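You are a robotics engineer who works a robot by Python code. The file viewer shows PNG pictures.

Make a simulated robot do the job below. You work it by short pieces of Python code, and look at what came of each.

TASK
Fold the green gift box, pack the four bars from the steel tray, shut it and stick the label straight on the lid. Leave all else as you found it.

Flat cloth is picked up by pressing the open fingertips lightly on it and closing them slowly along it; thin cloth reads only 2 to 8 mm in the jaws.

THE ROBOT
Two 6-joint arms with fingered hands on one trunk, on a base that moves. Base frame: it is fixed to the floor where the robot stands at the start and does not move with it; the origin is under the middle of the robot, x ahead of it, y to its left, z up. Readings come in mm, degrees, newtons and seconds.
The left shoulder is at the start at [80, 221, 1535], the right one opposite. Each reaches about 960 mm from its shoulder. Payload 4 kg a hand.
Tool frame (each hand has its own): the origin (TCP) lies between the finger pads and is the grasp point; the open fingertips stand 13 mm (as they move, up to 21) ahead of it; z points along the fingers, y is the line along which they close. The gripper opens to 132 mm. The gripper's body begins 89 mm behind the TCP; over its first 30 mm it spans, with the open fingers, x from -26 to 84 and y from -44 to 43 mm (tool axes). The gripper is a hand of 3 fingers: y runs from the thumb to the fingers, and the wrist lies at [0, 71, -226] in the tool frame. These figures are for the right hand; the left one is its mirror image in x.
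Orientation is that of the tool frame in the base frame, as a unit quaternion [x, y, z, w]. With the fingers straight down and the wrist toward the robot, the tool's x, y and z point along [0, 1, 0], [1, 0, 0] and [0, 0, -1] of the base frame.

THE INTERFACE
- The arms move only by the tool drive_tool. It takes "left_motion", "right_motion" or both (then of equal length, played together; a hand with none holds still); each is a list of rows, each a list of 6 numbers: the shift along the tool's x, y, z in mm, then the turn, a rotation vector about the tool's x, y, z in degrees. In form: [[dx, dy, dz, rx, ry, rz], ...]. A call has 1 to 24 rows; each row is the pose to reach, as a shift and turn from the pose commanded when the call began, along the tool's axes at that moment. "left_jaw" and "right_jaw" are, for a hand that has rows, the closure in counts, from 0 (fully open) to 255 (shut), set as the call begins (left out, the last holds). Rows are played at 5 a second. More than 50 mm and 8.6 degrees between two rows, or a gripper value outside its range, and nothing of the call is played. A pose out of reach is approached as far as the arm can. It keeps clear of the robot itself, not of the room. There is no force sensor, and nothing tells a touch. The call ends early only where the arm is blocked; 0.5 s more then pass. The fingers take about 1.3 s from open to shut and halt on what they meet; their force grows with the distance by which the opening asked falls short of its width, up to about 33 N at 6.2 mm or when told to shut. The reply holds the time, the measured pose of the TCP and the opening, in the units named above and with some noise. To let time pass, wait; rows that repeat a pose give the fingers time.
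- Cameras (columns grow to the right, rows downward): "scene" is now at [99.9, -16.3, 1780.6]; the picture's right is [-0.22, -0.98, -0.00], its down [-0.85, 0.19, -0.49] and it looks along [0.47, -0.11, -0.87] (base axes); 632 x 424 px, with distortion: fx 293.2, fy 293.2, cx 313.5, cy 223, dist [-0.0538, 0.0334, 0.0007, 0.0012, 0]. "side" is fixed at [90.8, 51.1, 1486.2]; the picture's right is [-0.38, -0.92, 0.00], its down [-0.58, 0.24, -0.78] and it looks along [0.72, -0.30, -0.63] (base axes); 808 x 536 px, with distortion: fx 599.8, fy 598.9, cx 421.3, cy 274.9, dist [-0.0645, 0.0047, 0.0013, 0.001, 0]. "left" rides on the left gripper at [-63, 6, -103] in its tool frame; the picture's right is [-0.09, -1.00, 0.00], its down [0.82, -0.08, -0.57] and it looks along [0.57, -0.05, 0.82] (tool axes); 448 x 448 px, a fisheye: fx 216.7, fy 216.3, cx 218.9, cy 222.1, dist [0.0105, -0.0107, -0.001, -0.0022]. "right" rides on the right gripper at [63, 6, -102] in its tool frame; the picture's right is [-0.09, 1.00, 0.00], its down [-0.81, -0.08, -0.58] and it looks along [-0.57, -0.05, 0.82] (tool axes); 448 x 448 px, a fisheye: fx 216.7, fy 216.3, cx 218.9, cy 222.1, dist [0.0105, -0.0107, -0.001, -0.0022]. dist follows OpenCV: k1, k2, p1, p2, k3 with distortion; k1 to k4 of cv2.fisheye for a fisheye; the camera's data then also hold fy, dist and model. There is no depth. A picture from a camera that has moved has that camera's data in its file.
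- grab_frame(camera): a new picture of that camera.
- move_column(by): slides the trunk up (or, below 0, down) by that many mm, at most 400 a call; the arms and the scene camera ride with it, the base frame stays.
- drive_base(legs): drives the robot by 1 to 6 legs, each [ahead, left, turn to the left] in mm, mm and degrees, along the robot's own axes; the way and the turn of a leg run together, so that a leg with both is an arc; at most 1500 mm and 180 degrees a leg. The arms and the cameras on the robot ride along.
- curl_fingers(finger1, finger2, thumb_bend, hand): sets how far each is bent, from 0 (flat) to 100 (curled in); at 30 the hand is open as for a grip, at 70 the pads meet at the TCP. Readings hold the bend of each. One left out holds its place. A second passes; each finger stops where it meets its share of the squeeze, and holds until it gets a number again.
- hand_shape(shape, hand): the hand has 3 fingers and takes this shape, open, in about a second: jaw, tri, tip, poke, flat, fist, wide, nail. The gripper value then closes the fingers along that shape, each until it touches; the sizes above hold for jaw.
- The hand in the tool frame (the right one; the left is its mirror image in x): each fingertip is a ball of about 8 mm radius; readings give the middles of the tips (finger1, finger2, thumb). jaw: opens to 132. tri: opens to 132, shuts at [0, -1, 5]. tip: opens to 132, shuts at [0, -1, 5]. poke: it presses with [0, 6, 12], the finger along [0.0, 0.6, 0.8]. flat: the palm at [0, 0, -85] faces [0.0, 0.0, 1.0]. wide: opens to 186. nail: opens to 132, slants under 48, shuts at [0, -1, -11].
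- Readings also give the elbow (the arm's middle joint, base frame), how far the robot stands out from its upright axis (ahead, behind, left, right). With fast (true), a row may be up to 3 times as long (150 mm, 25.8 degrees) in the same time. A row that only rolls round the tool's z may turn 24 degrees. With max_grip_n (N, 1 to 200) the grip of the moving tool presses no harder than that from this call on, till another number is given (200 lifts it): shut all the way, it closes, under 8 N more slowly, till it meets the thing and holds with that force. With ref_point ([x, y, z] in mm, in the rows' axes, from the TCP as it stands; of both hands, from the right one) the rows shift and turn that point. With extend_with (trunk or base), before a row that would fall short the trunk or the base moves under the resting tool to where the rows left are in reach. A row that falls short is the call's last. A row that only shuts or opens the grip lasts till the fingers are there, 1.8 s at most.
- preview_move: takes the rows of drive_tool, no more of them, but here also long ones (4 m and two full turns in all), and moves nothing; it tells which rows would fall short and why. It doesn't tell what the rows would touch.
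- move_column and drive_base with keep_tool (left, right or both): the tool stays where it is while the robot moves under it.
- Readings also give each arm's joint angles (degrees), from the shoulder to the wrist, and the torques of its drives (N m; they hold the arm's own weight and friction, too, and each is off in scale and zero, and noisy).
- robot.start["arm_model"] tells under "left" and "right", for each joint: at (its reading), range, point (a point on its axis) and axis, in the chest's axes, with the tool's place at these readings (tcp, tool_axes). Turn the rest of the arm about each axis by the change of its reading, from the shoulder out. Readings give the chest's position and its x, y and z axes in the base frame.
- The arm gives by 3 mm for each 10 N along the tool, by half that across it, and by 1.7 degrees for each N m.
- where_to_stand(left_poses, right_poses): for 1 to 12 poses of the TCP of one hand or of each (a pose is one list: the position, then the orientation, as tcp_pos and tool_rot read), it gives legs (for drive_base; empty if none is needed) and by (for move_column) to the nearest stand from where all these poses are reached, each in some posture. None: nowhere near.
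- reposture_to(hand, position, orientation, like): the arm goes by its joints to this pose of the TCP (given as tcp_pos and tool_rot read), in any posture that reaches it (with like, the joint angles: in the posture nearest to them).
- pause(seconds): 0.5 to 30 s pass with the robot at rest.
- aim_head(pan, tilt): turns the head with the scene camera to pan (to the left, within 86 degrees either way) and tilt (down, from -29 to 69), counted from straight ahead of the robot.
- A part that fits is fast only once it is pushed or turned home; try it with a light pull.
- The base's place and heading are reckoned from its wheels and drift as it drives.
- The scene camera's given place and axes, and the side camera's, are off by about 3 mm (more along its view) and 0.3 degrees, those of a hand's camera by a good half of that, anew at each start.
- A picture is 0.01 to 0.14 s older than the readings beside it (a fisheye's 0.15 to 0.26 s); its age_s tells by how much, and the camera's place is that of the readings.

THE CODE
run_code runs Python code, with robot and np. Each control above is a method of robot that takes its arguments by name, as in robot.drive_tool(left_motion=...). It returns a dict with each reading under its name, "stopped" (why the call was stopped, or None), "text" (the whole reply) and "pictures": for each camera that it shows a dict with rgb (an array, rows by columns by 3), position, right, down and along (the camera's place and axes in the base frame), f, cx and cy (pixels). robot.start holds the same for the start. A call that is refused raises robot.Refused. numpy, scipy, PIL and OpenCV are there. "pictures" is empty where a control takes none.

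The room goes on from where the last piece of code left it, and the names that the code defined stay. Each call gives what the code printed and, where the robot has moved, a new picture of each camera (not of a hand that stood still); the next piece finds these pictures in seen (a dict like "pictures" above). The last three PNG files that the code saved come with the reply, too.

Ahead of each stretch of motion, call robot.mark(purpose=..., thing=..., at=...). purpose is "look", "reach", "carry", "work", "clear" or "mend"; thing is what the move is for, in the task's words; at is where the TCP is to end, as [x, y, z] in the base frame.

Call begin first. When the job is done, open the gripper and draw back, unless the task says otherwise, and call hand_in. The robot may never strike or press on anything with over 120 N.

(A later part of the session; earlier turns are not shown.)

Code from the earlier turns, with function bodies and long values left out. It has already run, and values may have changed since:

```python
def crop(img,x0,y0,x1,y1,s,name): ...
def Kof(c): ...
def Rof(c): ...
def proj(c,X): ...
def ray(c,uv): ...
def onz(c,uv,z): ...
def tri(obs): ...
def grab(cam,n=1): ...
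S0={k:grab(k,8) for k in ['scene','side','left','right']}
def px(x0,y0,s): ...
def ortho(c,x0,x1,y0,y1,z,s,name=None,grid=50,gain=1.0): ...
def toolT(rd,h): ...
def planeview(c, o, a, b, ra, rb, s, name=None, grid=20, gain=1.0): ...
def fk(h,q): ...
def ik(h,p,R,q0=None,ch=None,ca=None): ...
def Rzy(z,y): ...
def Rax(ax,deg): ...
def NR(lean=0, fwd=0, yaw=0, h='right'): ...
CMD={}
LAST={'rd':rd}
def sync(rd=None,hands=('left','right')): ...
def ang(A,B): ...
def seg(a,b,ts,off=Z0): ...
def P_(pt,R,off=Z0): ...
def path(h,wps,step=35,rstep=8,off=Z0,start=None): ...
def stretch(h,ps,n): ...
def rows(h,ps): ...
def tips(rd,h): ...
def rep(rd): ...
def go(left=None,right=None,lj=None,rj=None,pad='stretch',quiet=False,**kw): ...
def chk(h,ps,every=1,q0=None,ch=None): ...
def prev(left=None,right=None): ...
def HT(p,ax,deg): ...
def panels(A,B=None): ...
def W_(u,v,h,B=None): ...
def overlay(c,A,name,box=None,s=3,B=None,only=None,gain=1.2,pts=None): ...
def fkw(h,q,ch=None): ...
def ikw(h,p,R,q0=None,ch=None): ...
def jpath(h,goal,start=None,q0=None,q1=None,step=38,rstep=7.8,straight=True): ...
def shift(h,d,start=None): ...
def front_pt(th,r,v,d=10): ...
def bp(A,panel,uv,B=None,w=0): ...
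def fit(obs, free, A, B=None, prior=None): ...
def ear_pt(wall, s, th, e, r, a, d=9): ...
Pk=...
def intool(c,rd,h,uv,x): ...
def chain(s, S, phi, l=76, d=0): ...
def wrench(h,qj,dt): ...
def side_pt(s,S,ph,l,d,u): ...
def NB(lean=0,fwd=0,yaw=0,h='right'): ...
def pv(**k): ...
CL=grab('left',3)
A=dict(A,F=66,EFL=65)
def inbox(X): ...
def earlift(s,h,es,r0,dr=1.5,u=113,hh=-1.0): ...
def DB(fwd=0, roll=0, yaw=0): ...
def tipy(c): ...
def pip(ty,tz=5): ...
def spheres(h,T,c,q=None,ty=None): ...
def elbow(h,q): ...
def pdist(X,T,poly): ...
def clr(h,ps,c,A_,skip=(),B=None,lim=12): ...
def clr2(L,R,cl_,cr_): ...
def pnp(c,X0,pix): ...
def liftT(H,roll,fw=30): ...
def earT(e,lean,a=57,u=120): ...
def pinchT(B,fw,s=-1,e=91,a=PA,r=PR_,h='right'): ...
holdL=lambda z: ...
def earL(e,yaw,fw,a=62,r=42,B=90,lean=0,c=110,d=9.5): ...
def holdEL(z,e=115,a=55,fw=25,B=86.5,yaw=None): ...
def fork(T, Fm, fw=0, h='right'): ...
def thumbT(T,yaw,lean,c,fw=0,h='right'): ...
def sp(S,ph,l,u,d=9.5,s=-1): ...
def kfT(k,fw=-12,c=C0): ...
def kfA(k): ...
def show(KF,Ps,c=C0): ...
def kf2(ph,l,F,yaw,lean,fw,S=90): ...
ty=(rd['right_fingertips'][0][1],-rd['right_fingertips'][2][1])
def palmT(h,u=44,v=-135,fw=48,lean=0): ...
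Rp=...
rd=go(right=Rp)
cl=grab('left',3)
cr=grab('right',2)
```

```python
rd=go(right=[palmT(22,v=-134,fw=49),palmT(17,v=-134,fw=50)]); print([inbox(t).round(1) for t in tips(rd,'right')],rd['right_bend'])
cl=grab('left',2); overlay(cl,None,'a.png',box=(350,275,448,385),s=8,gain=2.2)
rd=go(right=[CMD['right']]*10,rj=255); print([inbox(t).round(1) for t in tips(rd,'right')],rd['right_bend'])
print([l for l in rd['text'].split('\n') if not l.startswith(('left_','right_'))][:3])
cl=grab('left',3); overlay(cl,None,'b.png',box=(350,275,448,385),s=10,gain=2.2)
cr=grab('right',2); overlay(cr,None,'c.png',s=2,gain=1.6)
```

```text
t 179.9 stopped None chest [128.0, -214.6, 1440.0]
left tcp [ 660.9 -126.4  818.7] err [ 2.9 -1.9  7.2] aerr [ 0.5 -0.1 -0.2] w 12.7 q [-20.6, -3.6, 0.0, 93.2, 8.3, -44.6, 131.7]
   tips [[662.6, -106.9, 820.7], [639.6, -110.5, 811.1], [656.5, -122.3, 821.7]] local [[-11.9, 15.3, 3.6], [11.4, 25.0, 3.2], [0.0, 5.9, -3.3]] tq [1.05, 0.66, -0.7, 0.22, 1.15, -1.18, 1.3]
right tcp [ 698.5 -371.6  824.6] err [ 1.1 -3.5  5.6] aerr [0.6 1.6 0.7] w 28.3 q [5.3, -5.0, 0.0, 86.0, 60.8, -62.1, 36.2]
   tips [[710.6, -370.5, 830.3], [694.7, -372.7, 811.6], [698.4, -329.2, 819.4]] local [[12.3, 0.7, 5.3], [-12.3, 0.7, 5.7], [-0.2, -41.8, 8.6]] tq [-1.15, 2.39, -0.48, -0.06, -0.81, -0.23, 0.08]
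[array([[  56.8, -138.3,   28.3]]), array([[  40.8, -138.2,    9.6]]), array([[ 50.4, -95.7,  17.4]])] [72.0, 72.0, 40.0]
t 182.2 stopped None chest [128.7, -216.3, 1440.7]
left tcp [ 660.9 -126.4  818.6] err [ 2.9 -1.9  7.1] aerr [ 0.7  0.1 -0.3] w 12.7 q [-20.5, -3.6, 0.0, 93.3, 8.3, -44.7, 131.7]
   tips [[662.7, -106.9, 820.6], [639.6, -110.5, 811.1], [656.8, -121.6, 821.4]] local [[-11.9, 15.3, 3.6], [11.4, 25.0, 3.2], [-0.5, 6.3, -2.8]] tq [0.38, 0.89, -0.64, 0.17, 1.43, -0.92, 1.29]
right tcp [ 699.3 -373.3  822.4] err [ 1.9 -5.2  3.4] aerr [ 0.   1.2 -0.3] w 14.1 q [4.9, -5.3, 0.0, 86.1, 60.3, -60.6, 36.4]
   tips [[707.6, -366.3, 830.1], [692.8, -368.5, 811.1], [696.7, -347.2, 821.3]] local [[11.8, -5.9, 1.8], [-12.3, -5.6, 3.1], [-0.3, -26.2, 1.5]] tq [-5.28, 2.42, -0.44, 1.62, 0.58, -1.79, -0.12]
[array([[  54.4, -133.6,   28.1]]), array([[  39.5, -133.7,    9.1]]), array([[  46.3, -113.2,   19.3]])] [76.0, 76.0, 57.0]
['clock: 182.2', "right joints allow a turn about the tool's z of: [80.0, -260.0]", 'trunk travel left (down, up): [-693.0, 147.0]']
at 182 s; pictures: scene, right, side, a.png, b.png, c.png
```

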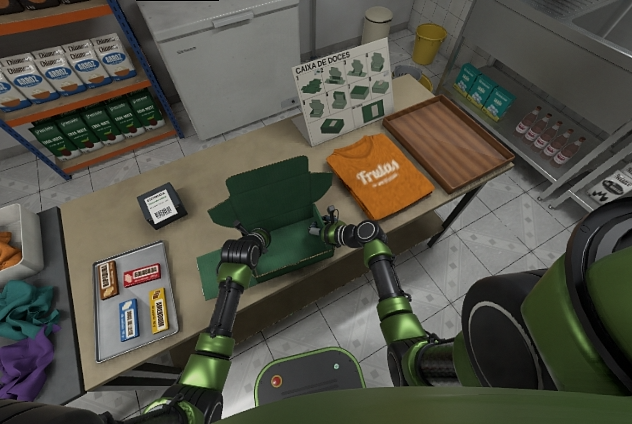

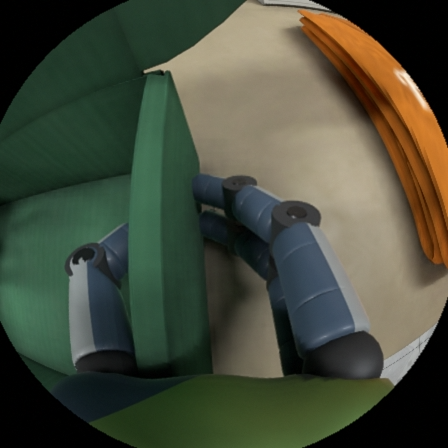

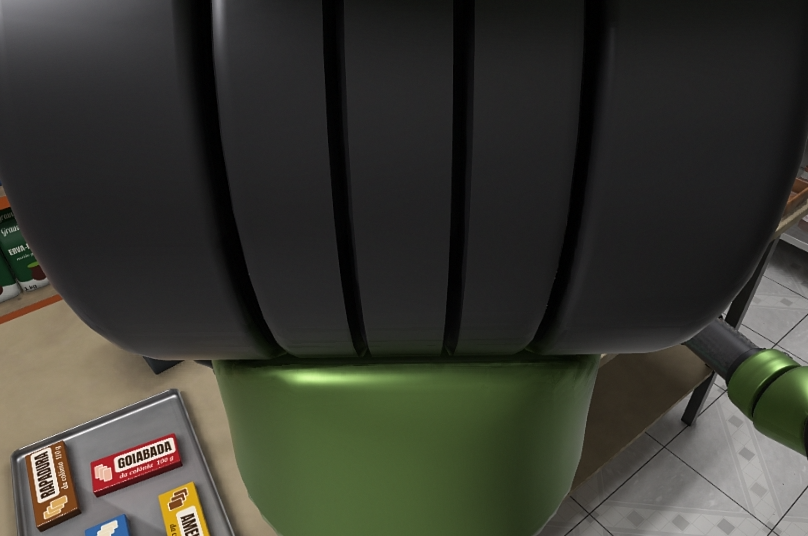

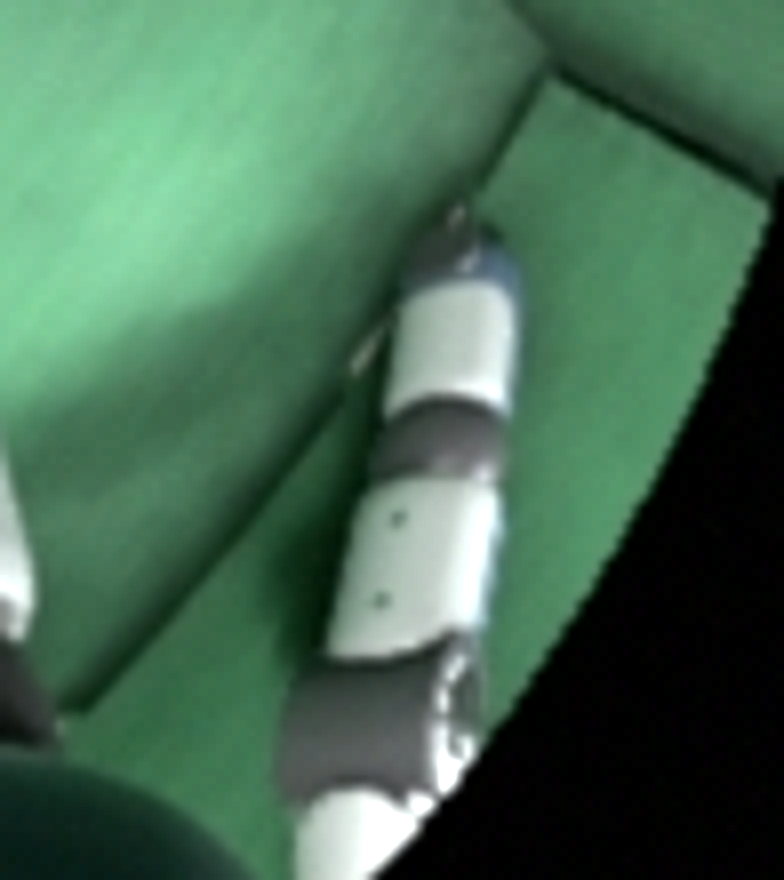

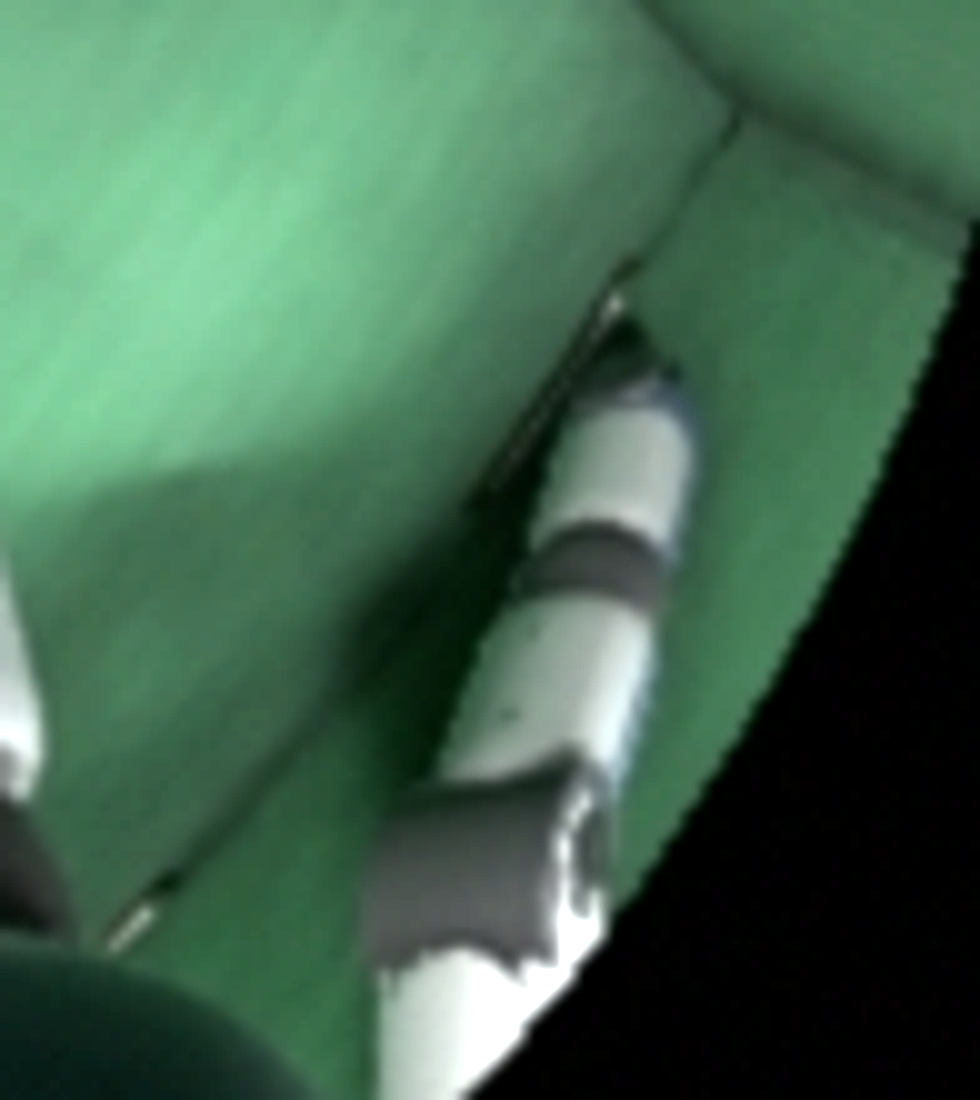

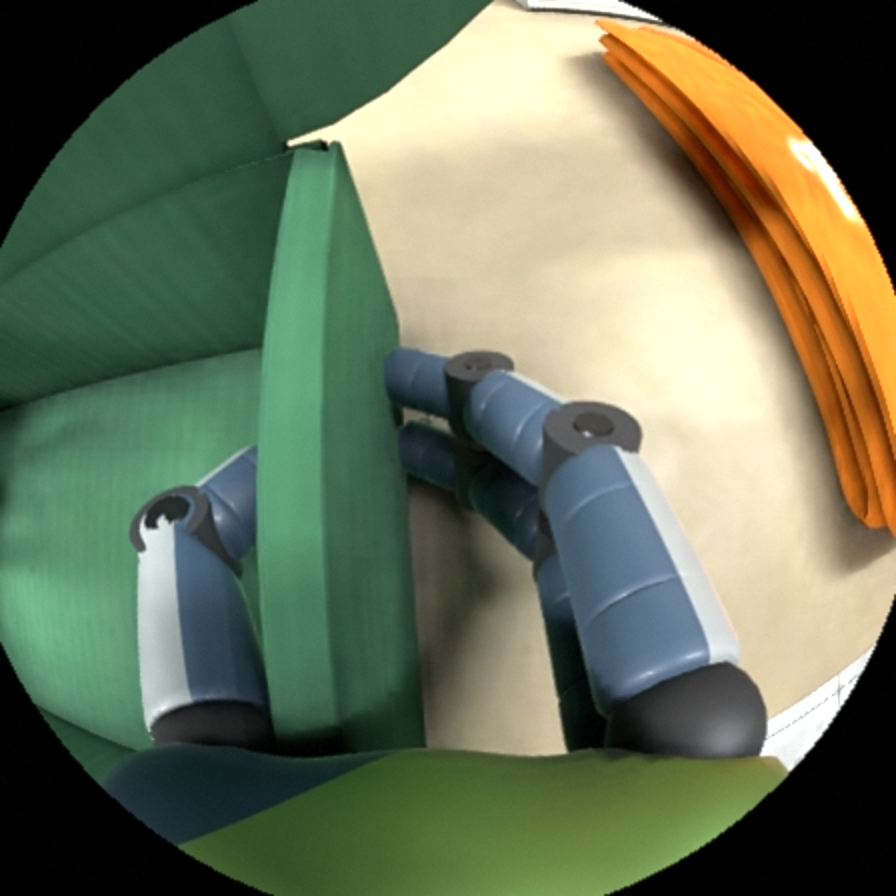

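```python
rd=go(right=[palmT(16,v=-137,fw=53),palmT(15,v=-137,fw=56),palmT(15,v=-137,fw=56)]); print([inbox(t).round(1) for t in tips(rd,'right')],rd['right_bend'])
print([l for l in rd['text'].split('\n') if not l.startswith(('left_','right_'))][:3])
cl=grab('left',3); overlay(cl,None,'b.png',box=(350,275,448,385),s=10,gain=2.2)
cr=grab('right',2); overlay(cr,None,'c.png',box=(100,40,240,380),s=4,gain=1.6)
```

```text
t 183.1 stopped None chest [128.4, -213.5, 1440.4]
left tcp [ 660.8 -126.2  818.8] err [ 2.8 -1.7  7.3] aerr [ 0.5 -0.1 -0.1] w 12.7 q [-20.6, -3.6, 0.0, 93.2, 8.3, -44.5, 131.8]
   tips [[662.5, -106.7, 820.7], [639.4, -110.4, 811.2], [656.5, -121.5, 821.6]] local [[-11.9, 15.3, 3.6], [11.4, 25.0, 3.2], [-0.3, 6.3, -2.9]] tq [2.53, 0.26, -0.28, 0.24, 0.66, -1.16, 1.06]
right tcp [ 701.7 -373.8  822.9] err [ 3.9 -2.7  5.9] aerr [-1.6  4.2  0.2] w 14.2 q [5.3, -5.8, 0.0, 85.4, 62.1, -59.2, 31.6]
   tips [[709.7, -365.7, 830.2], [695.3, -367.9, 813.0], [699.8, -346.8, 821.1]] local [[11.5, -6.7, 2.5], [-11.1, -6.9, 1.8], [0.2, -27.0, 2.3]] tq [-0.64, 1.33, -0.59, 0.0, -0.97, 0.47, -1.48]
[array([[  56.6, -133.4,   28.2]]), array([[  42. , -133.5,   11. ]]), array([[  49.4, -113.3,   19.1]])] [76.0, 76.0, 56.0]
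['clock: 183.1', "right joints allow a turn about the tool's z of: [80.0, -260.0]", 'trunk travel left (down, up): [-693.0, 147.0]']
at 183 s; pictures: scene, side, b.png, c.png
```

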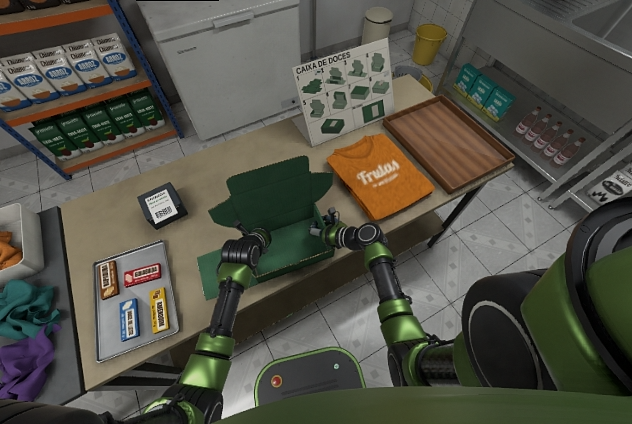

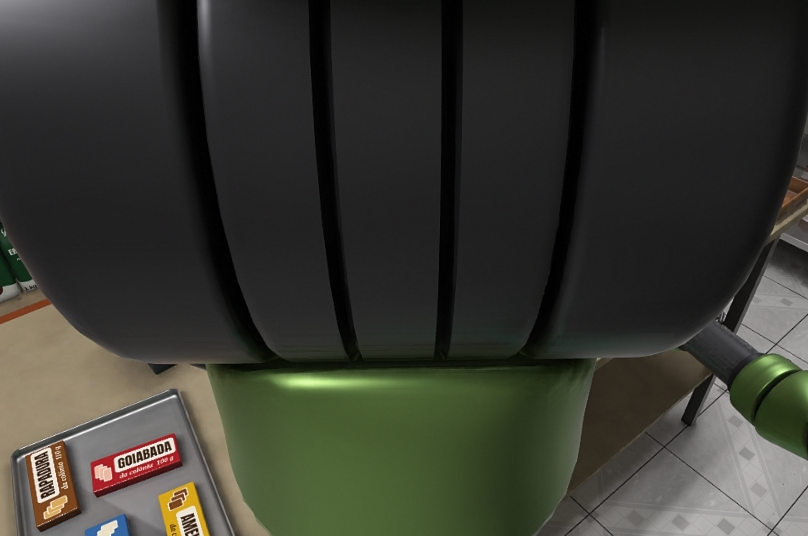

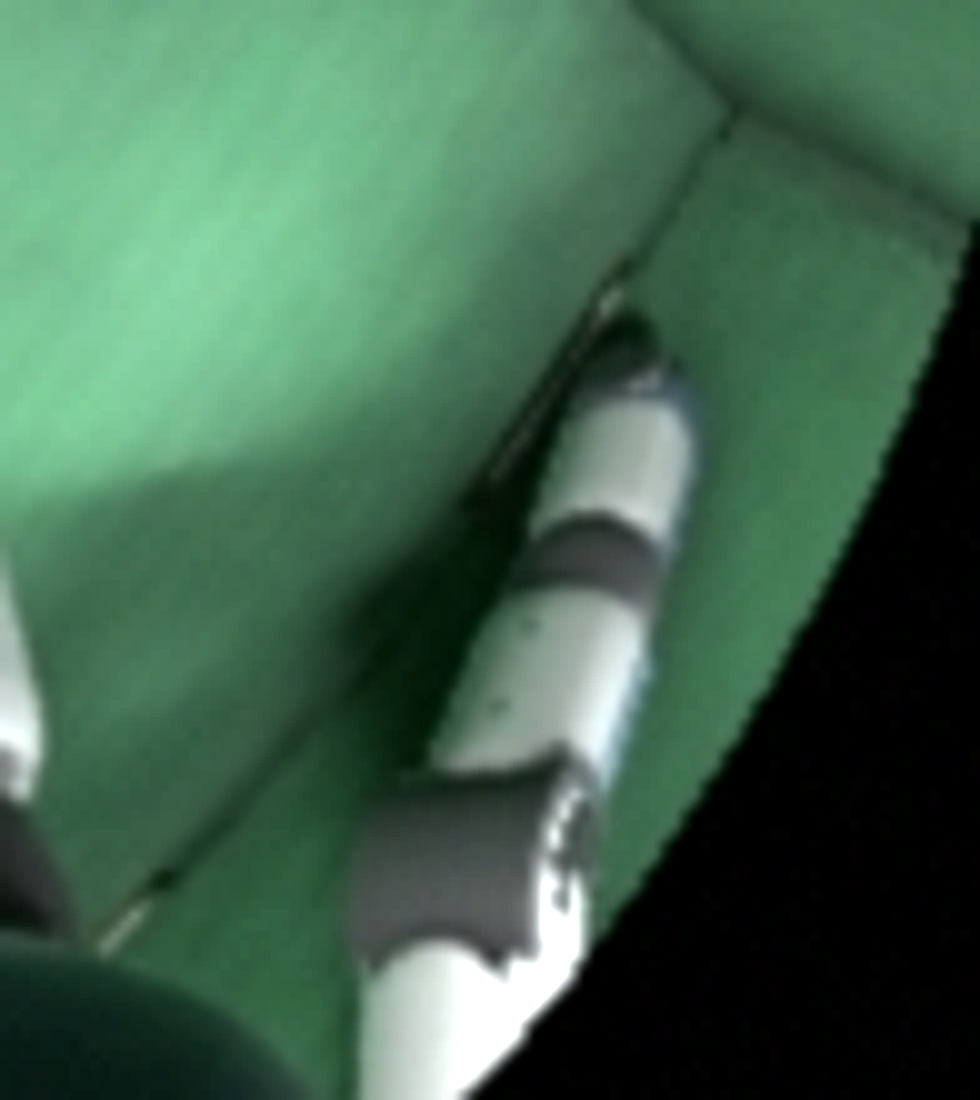

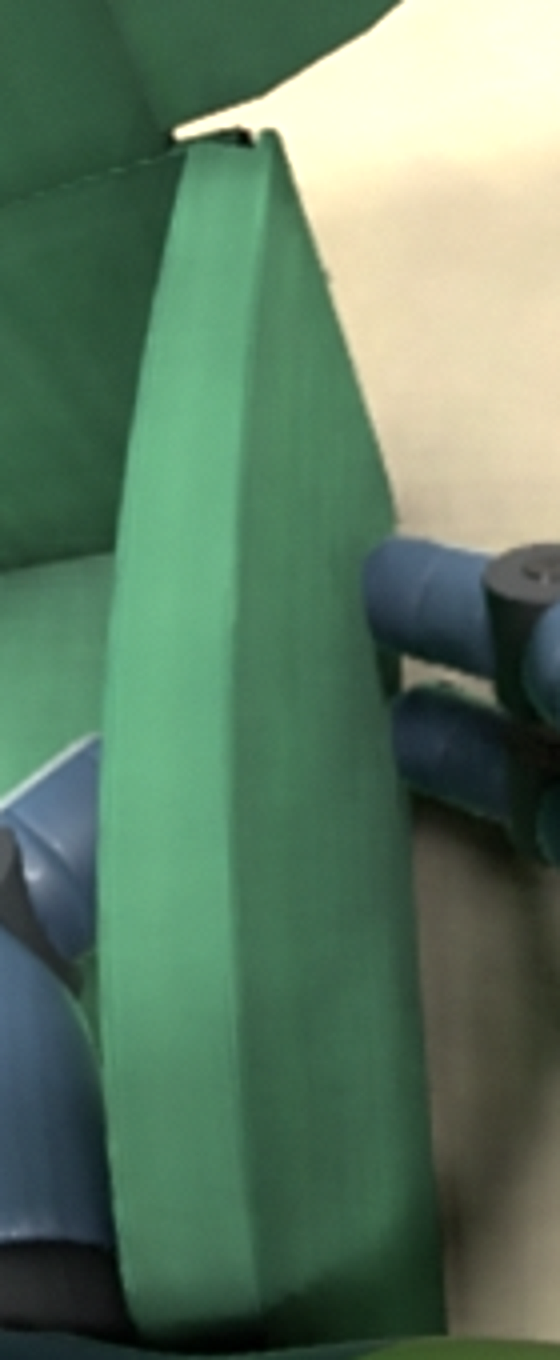

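```python
import inspect
cs=grab('scene',3); cl=grab('left',3); cr=grab('right',3)
rep(LAST['rd'])
from PIL import Image
Image.fromarray(cs['rgb'].astype(np.uint8)).resize((1264,848),Image.LANCZOS).save('a.png')
Image.fromarray(cl['rgb'].astype(np.uint8)).resize((1120,1120),Image.LANCZOS).save('b.png')
Image.fromarray(cr['rgb'].astype(np.uint8)).resize((1120,1120),Image.LANCZOS).save('c.png')
```

```text
t 183.1 stopped None chest [128.4, -213.5, 1440.4]
left tcp [ 660.8 -126.2  818.8] err [ 2.8 -1.7  7.3] aerr [ 0.5 -0.1 -0.1] w 12.7 q [-20.6, -3.6, 0.0, 93.2, 8.3, -44.5, 131.8]
   tips [[662.5, -106.7, 820.7], [639.4, -110.4, 811.2], [656.5, -121.5, 821.6]] local [[-11.9, 15.3, 3.6], [11.4, 25.0, 3.2], [-0.3, 6.3, -2.9]] tq [2.53, 0.26, -0.28, 0.24, 0.66, -1.16, 1.06]
right tcp [ 701.7 -373.8  822.9] err [ 3.9 -2.7  5.9] aerr [-1.6  4.2  0.2] w 14.2 q [5.3, -5.8, 0.0, 85.4, 62.1, -59.2, 31.6]
   tips [[709.7, -365.7, 830.2], [695.3, -367.9, 813.0], [699.8, -346.8, 821.1]] local [[11.5, -6.7, 2.5], [-11.1, -6.9, 1.8], [0.2, -27.0, 2.3]] tq [-0.64, 1.33, -0.59, 0.0, -0.97, 0.47, -1.48]
at 183 s; pictures: a.png, b.png, c.png
```

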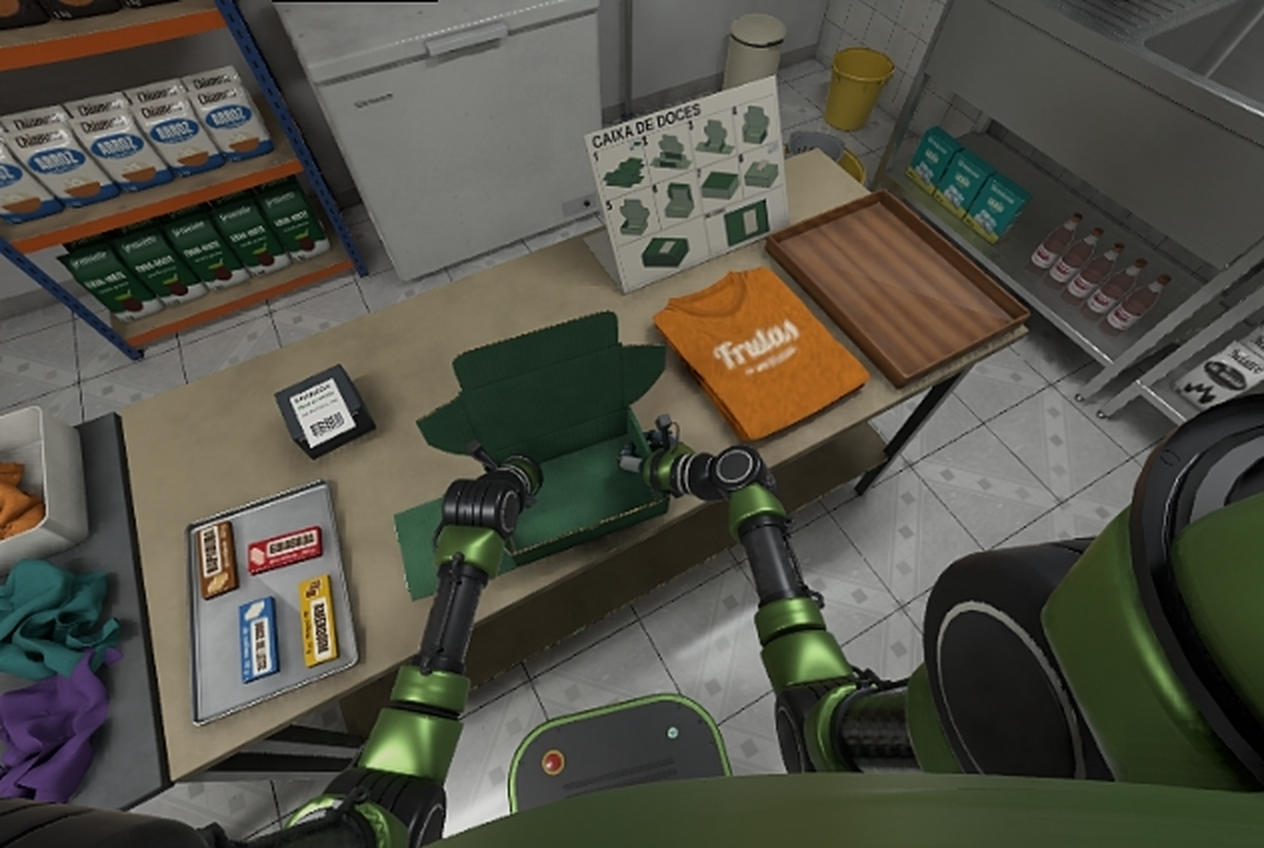

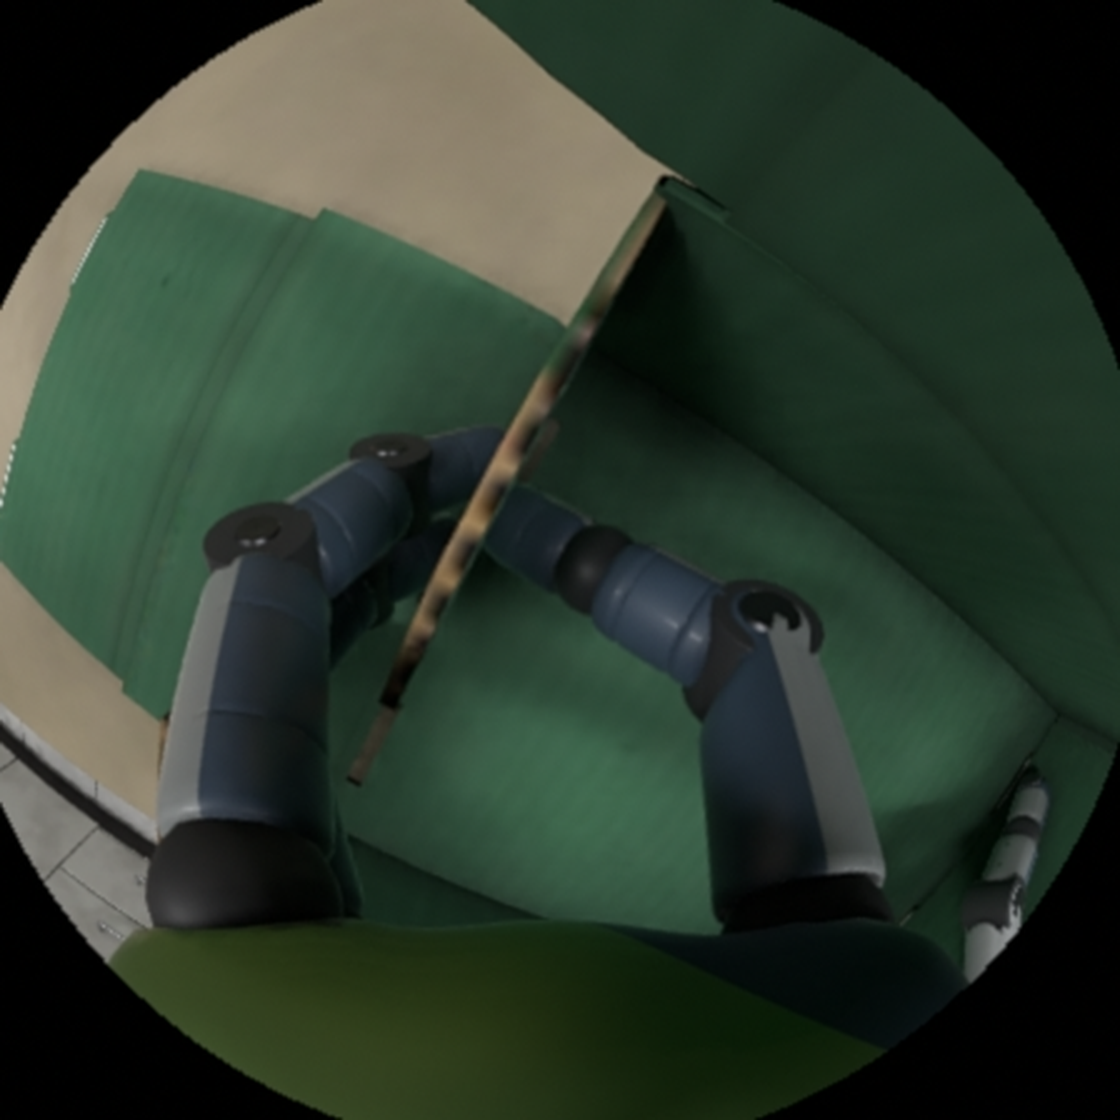

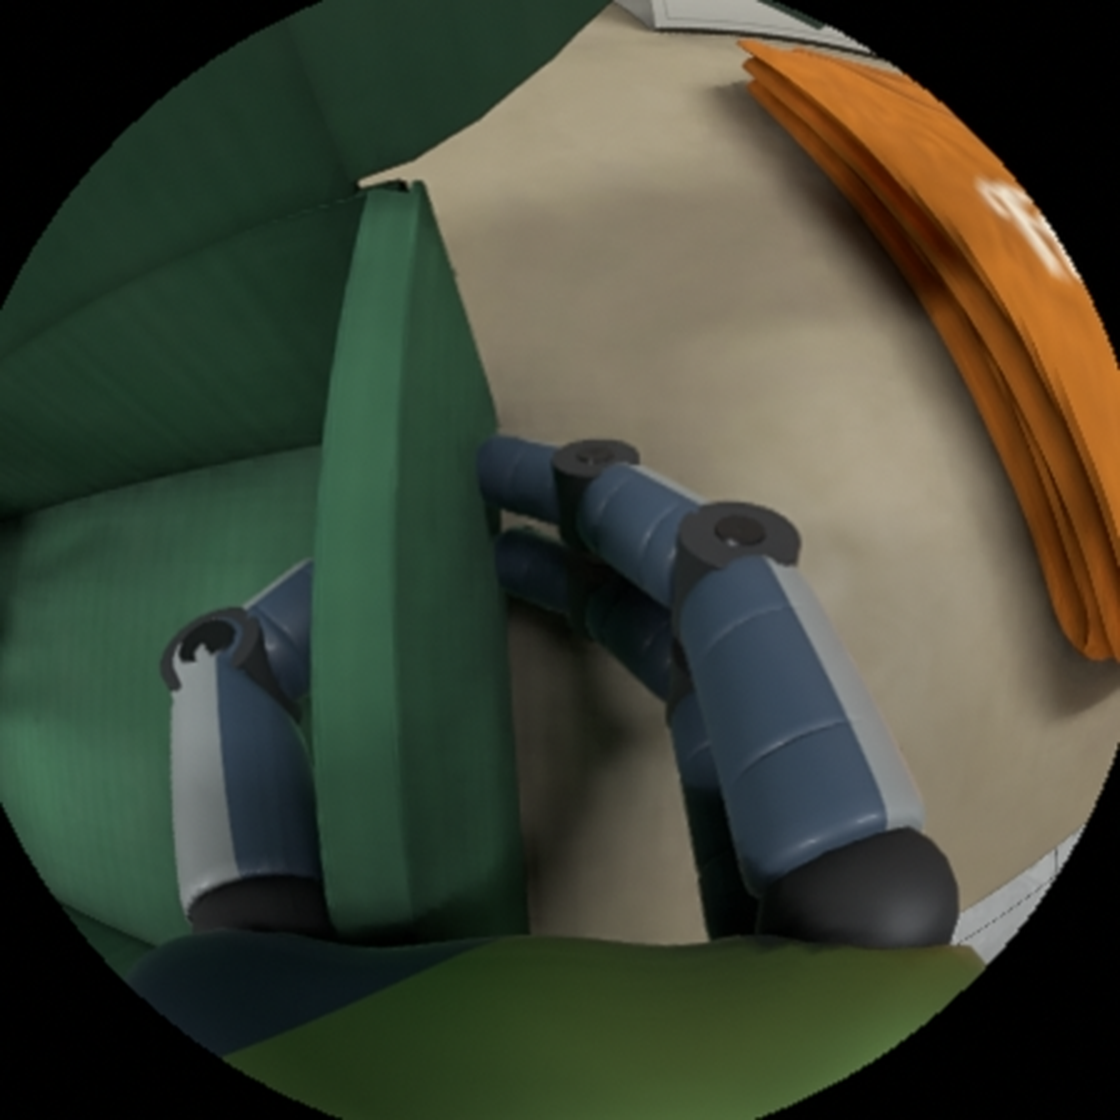

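```python
overlay(cl,None,'b.png',box=(350,275,448,385),s=10,gain=2.2)
cl_pressed=cl; cr_pressed=cr
print(inbox(tips(LAST['rd'],'right')), inbox(CMD['right'][0]), inbox(toolT(LAST['rd'],'right')[0]))
```

```text
[[  56.6 -133.4   28.2]
 [  42.  -133.5   11. ]
 [  49.4 -113.3   19.1]] [[  44. -137.   15.]] [[  47.5 -140.2   20.9]]
at 183 s; pictures: b.png
```

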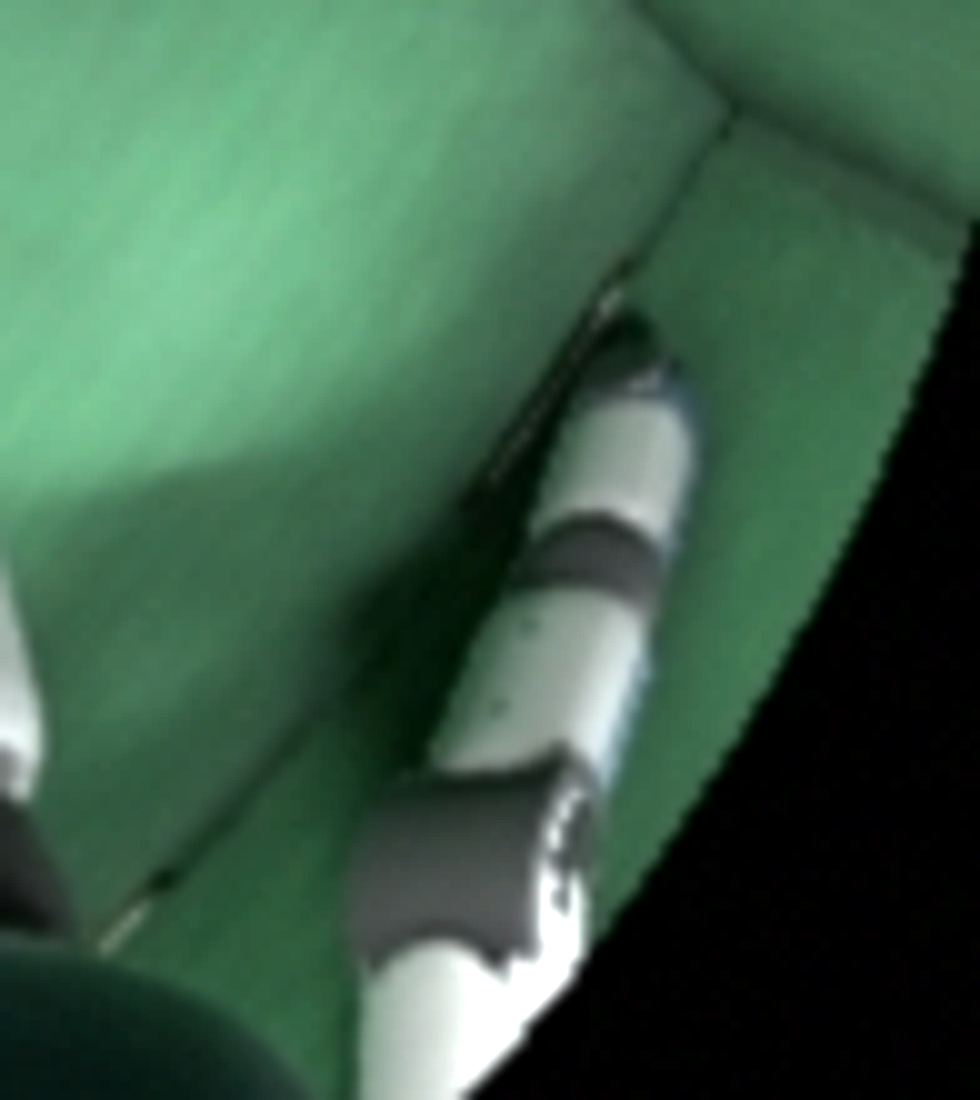

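```python
T1=palmT(30,v=-137,fw=50)
robot.mark(purpose='clear',thing='right inner wall of the gift box',at=[float(x) for x in T1[0]])
ps=path('right',[T1],step=8,rstep=3)
go(right=ps,quiet=True)
rd=go(right=[T1]*5,rj=120)
cl=grab('left',3); cr=grab('right',3)
overlay(cl,None,'b.png',box=(350,275,448,385),s=10,gain=2.2)
Image.fromarray(cr['rgb'].astype(np.uint8)).resize((1120,1120),Image.LANCZOS).save('c.png')
print(inbox(tips(rd,'right')))
```

```text
t 186.7 stopped None chest [128.5, -215.2, 1439.7]
left tcp [ 660.7 -126.5  818.6] err [ 2.7 -2.   7.1] aerr [ 0.5  0.  -0.2] w 12.7 q [-20.6, -3.7, 0.0, 93.4, 8.4, -44.6, 131.9]
   tips [[662.5, -107.0, 820.5], [639.4, -110.6, 811.0], [656.1, -121.4, 820.5]] local [[-11.9, 15.3, 3.6], [11.4, 25.0, 3.2], [0.1, 6.8, -2.1]] tq [2.0, 0.86, -0.83, 0.04, 0.89, -0.88, 0.97]
right tcp [ 699.1 -372.8  831.9] err [ 1.3 -1.7 -0.1] aerr [-0.  -0.3 -0.3] w 69.8 q [4.9, -6.2, 0.0, 87.9, 60.8, -60.3, 35.7]
   tips [[716.2, -412.3, 838.4], [701.4, -415.6, 819.8], [696.5, -328.7, 829.3]] local [[12.4, 41.4, 4.8], [-11.6, 42.7, 5.1], [0.2, -44.1, 4.2]] tq [0.44, 8.59, -0.76, 6.31, 0.52, 0.4, -0.24]
[[  56.5 -180.3   36.4]
 [  41.4 -181.6   17.8]
 [  48.6  -94.8   27.3]]
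at 187 s; pictures: scene, right, side, b.png, c.png
```

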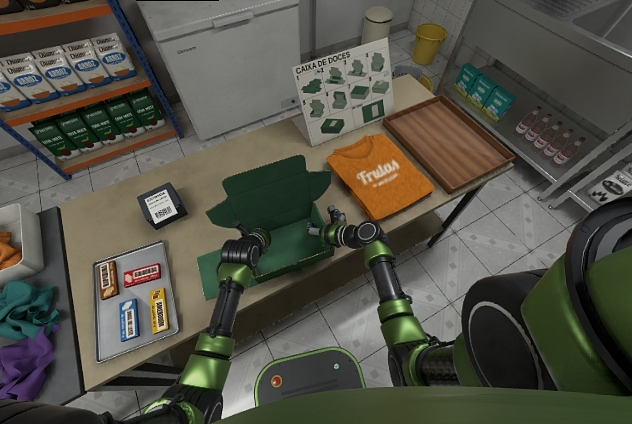

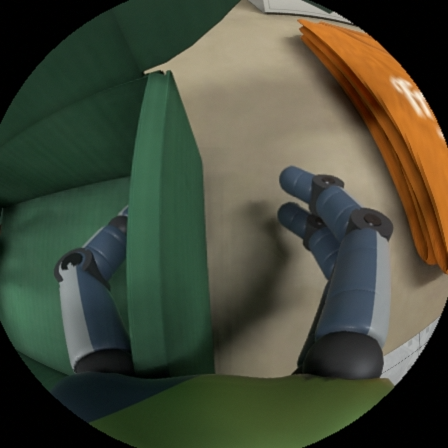

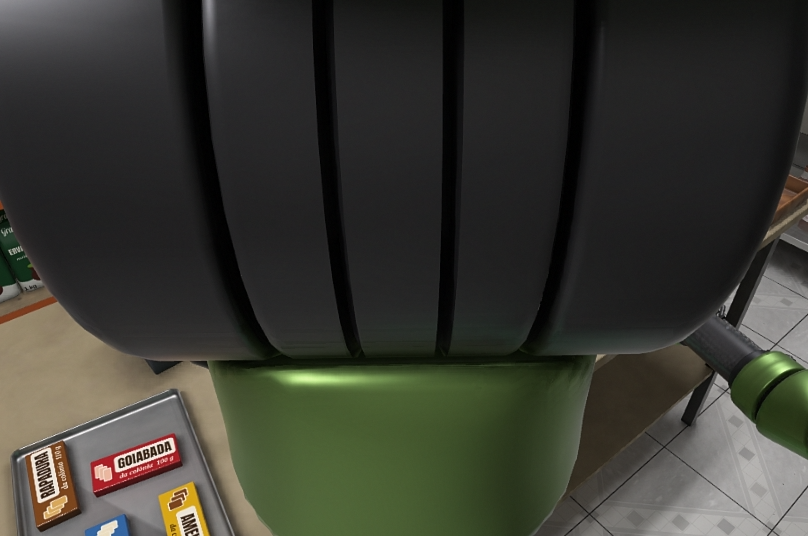

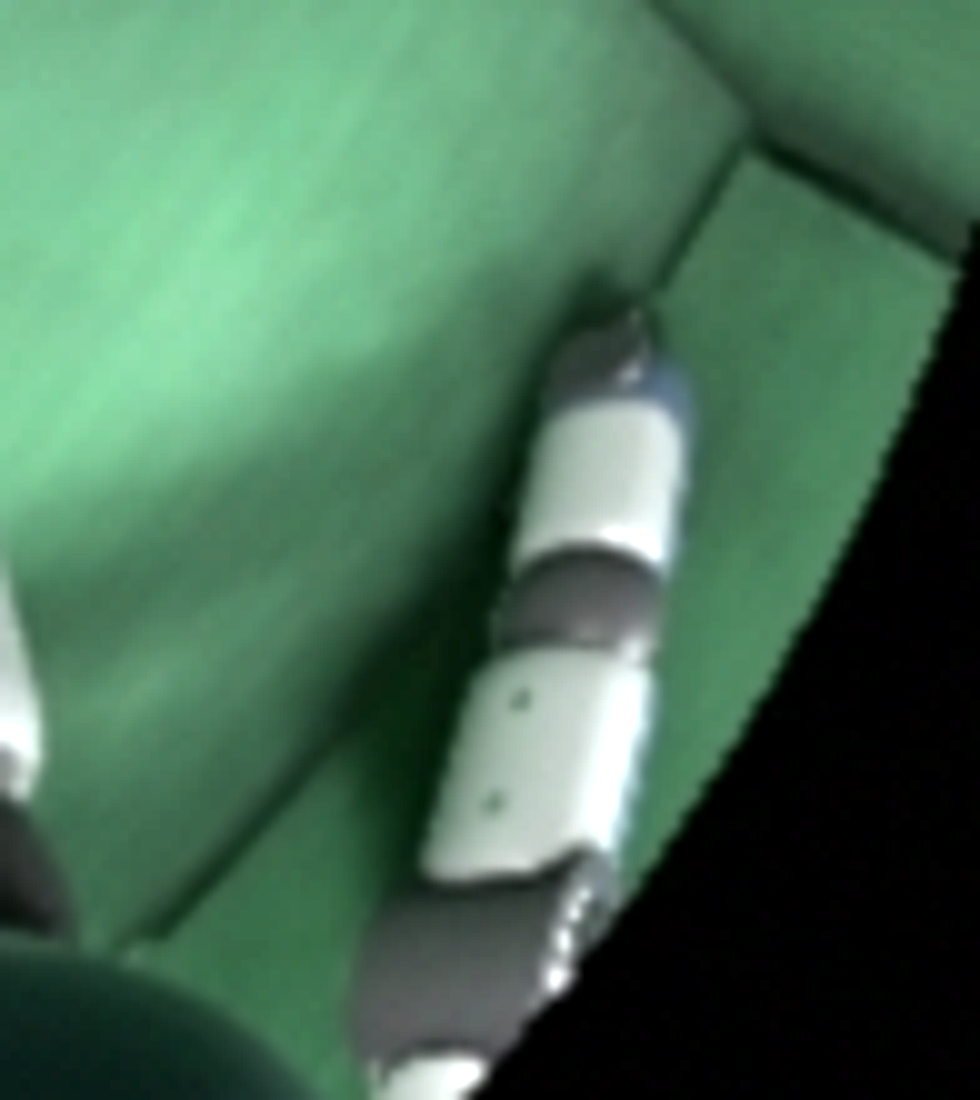

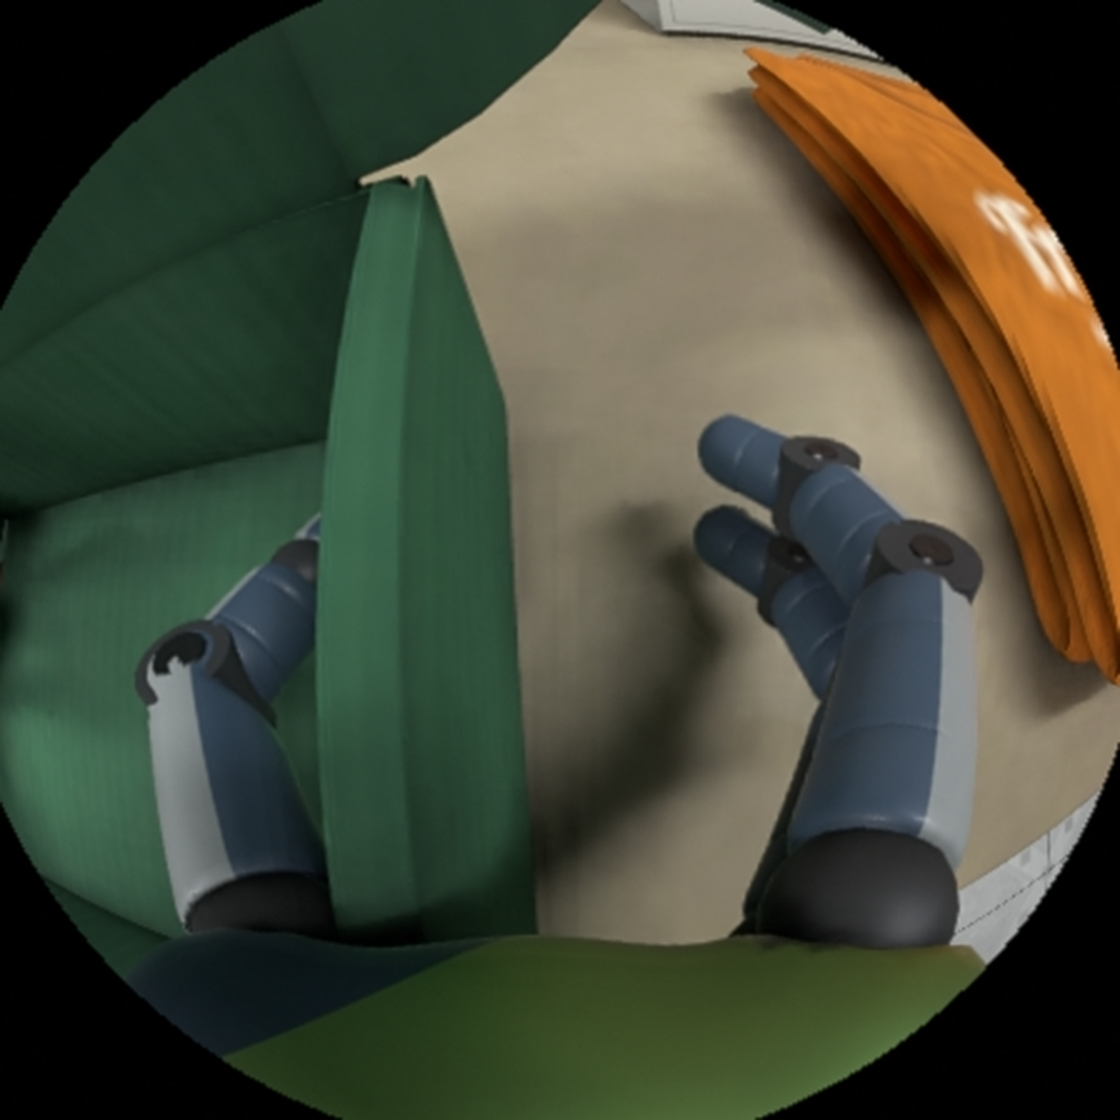

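```python
print(LAST['rd']['text'])
print([k for k in LAST['rd'].keys()])
pics={}
for k,v in list(globals().items()):
    if isinstance(v,dict):
        if 'rgb' in v: pics[k]=v
        else:
            for k2,v2 in v.items():
                if isinstance(v2,dict) and 'rgb' in v2: pics[k+'.'+str(k2)]=v2
                elif isinstance(v2,dict):
                    for k3,v3 in v2.items():
                        if isinstance(v3,dict) and 'rgb' in v3: pics[k+'.'+str(k2)+'.'+str(k3)]=v3
for k,v in pics.items(): print(k,v['rgb'].shape,np.array(v['position']).round(0))
print(inbox(cl['position']),inbox(cr['position']))
```

```text
clock: 186.7
left_tcp_pos: [660.7, -126.5, 818.6]
left_tool_rot: [-0.282, 0.934, 0.067, 0.208]
left_width: 12.7
left_shape: jaw
left_bend: [66.0, 61.0, 78.0]
left_fingertips: [[-11.9, 15.3, 3.6], [11.4, 25.0, 3.2], [0.1, 6.8, -2.1]]
left_joint angles: [-20.6, -3.7, 0.0, 93.4, 8.4, -44.6, 131.9]
left_joint torques: [2.0, 0.86, -0.83, 0.04, 0.89, -0.88, 0.97]
left_elbow: [221.9, 2.1, 1066.1]
right_tcp_pos: [699.1, -372.8, 831.9]
right_tool_rot: [0.903, 0.061, 0.424, -0.028]
right_width: 69.8
right_shape: jaw
right_bend: [49.0, 49.0, 49.0]
right_fingertips: [[12.4, 41.4, 4.8], [-11.6, 42.7, 5.1], [0.2, -44.1, 4.2]]
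right_joint angles: [4.9, -6.2, 0.0, 87.9, 60.8, -60.3, 35.7]
right_joint torques: [0.44, 8.59, -0.76, 6.31, 0.52, 0.4, -0.24]
right_elbow: [204.7, -433.6, 1065.0]
right joints allow a turn about the tool's z of: [80.0, -250.0]
trunk travel left (down, up): [-693.0, 147.0]
robot x, y, heading: [132.4, -214.2, -0.0]
stands out: [602.0, 290.0, 313.0, 315.0]
chest position: [128.5, -215.2, 1439.7]
chest axes: [[1.0, -0.0055, -0.0001], [0.0055, 1.0, 0.0004], [0.0001, -0.0004, 1.0]]
head pan, tilt: [-12.8, 60.7]
['stopped', 'text', 'clock', 'left_tcp_pos', 'left_tool_rot', 'left_width', 'left_shape', 'left_bend', 'left_fingertips', 'left_joint angles', 'left_joint torques', 'left_elbow', 'right_tcp_pos', 'right_tool_rot', 'right_width', 'right_shape', 'right_bend', 'right_fingertips', 'right_joint angles', 'right_joint torques', 'right_elbow', "right joints allow a turn about the tool's z of", 'trunk travel left (down, up)', 'robot x, y, heading', 'stands out', 'chest position', 'chest axes', 'head pan, tilt', 'pictures']
Traceback (most recent call last):
  File "code116", line 8, in <module>
    for k2,v2 in v.items():
                 ~~~~~~~^^
RuntimeError: dictionary changed size during iteration
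at 187 s; pictures: none, as the robot has not moved
```

```python
def _lp():
    out={}
    for k,v in list(globals().items()):
        if k in('pics',): continue
        if isinstance(v,dict):
            if 'rgb' in v: out[k]=v
            else:
                for k2,v2 in list(v.items()):
                    if isinstance(v2,dict) and 'rgb' in v2: out[k+'.'+str(k2)]=v2
                    elif isinstance(v2,dict):
                        for k3,v3 in list(v2.items()):
                            if isinstance(v3,dict) and 'rgb' in v3: out[k+'.'+str(k2)+'.'+str(k3)]=v3
    return out
pics=_lp()
for k,v in pics.items(): print(k,v['rgb'].shape,np.array(v['position']).round(0))
print(inbox(cl['position']),inbox(cr['position']))
```

```text
seen.scene (424, 632, 3) [ 223. -230. 1686.]
seen.right (448, 448, 3) [ 661. -382.  945.]
seen.left (448, 448, 3) [ 669. -113.  939.]
seen.side (536, 808, 3) [  91.   51. 1486.]
P.scene (424, 632, 3) [ 100.  -16. 1781.]
P.right (448, 448, 3) [ 524. -377.  998.]
P.left (448, 448, 3) [ 569.   10. 1001.]
P.side (536, 808, 3) [  91.   51. 1486.]
v.seen.scene (424, 632, 3) [ 223. -230. 1686.]
v.seen.right (448, 448, 3) [ 661. -382.  945.]
v.seen.left (448, 448, 3) [ 669. -113.  939.]
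v.seen.side (536, 808, 3) [  91.   51. 1486.]
v.P.scene (424, 632, 3) [ 100.  -16. 1781.]
v.P.right (448, 448, 3) [ 524. -377.  998.]
v.P.left (448, 448, 3) [ 569.   10. 1001.]
v.P.side (536, 808, 3) [  91.   51. 1486.]
v.S0.scene (424, 632, 3) [ 100.  -16. 1781.]
v.S0.side (536, 808, 3) [  91.   51. 1486.]
v.S0.left (448, 448, 3) [ 569.   10. 1001.]
v.S0.right (448, 448, 3) [ 524. -377.  998.]
v.big (536, 808, 3) [  91.   51. 1486.]
v.S1.scene (424, 632, 3) [ 228. -230. 1781.]
v.S1.side (536, 808, 3) [  91.   51. 1486.]
v.S1.left (448, 448, 3) [ 698. -206. 1000.]
v.S1.right (448, 448, 3) [ 651. -594. 1001.]
v.Pk.right (448, 448, 3) [ 647. -392.  991.]
v.Pk.side (536, 808, 3) [  91.   51. 1486.]
v.C.left (448, 448, 3) [ 818. -110.  952.]
v.cl (448, 448, 3) [ 669. -113.  939.]
v.CS (536, 808, 3) [  91.   51. 1486.]
v.CL (448, 448, 3) [ 661. -186.  908.]
v.c1 (448, 448, 3) [819. -17. 902.]
v.cs (424, 632, 3) [ 222. -229. 1686.]
v.cr (448, 448, 3) [ 661. -382.  945.]
v.cl_pressed (448, 448, 3) [ 670. -114.  939.]
v.cr_pressed (448, 448, 3) [ 661. -384.  936.]
v.pics.seen.scene (424, 632, 3) [ 223. -230. 1686.]
S0.scene (424, 632, 3) [ 100.  -16. 1781.]
S0.side (536, 808, 3) [  91.   51. 1486.]
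S0.left (448, 448, 3) [ 569.   10. 1001.]
S0.right (448, 448, 3) [ 524. -377.  998.]
big (536, 808, 3) [  91.   51. 1486.]
S1.scene (424, 632, 3) [ 228. -230. 1781.]
S1.side (536, 808, 3) [  91.   51. 1486.]
S1.left (448, 448, 3) [ 698. -206. 1000.]
S1.right (448, 448, 3) [ 651. -594. 1001.]
Pk.right (448, 448, 3) [ 647. -392.  991.]
Pk.side (536, 808, 3) [  91.   51. 1486.]
C.left (448, 448, 3) [ 818. -110.  952.]
cl (448, 448, 3) [ 669. -113.  939.]
CS (536, 808, 3) [  91.   51. 1486.]
CL (448, 448, 3) [ 661. -186.  908.]
c1 (448, 448, 3) [819. -17. 902.]
cs (424, 632, 3) [ 222. -229. 1686.]
cr (448, 448, 3) [ 661. -382.  945.]
cl_pressed (448, 448, 3) [ 670. -114.  939.]
cr_pressed (448, 448, 3) [ 661. -384.  936.]
v2 (424, 632, 3) [ 223. -230. 1686.]
[[ 50.9 122.7 136.9]] [[   6.2 -143.   143.1]]
at 187 s; pictures: none, as the robot has not moved
```

```python
overlay(Pk['right'],None,'a.png',s=3,gain=1.5)
overlay(CL,None,'b.png',s=3,gain=1.5)
overlay(S0['right'],None,'c.png',s=3,gain=1.5)
```

```text
at 187 s; pictures: a.png, b.png, c.png
```

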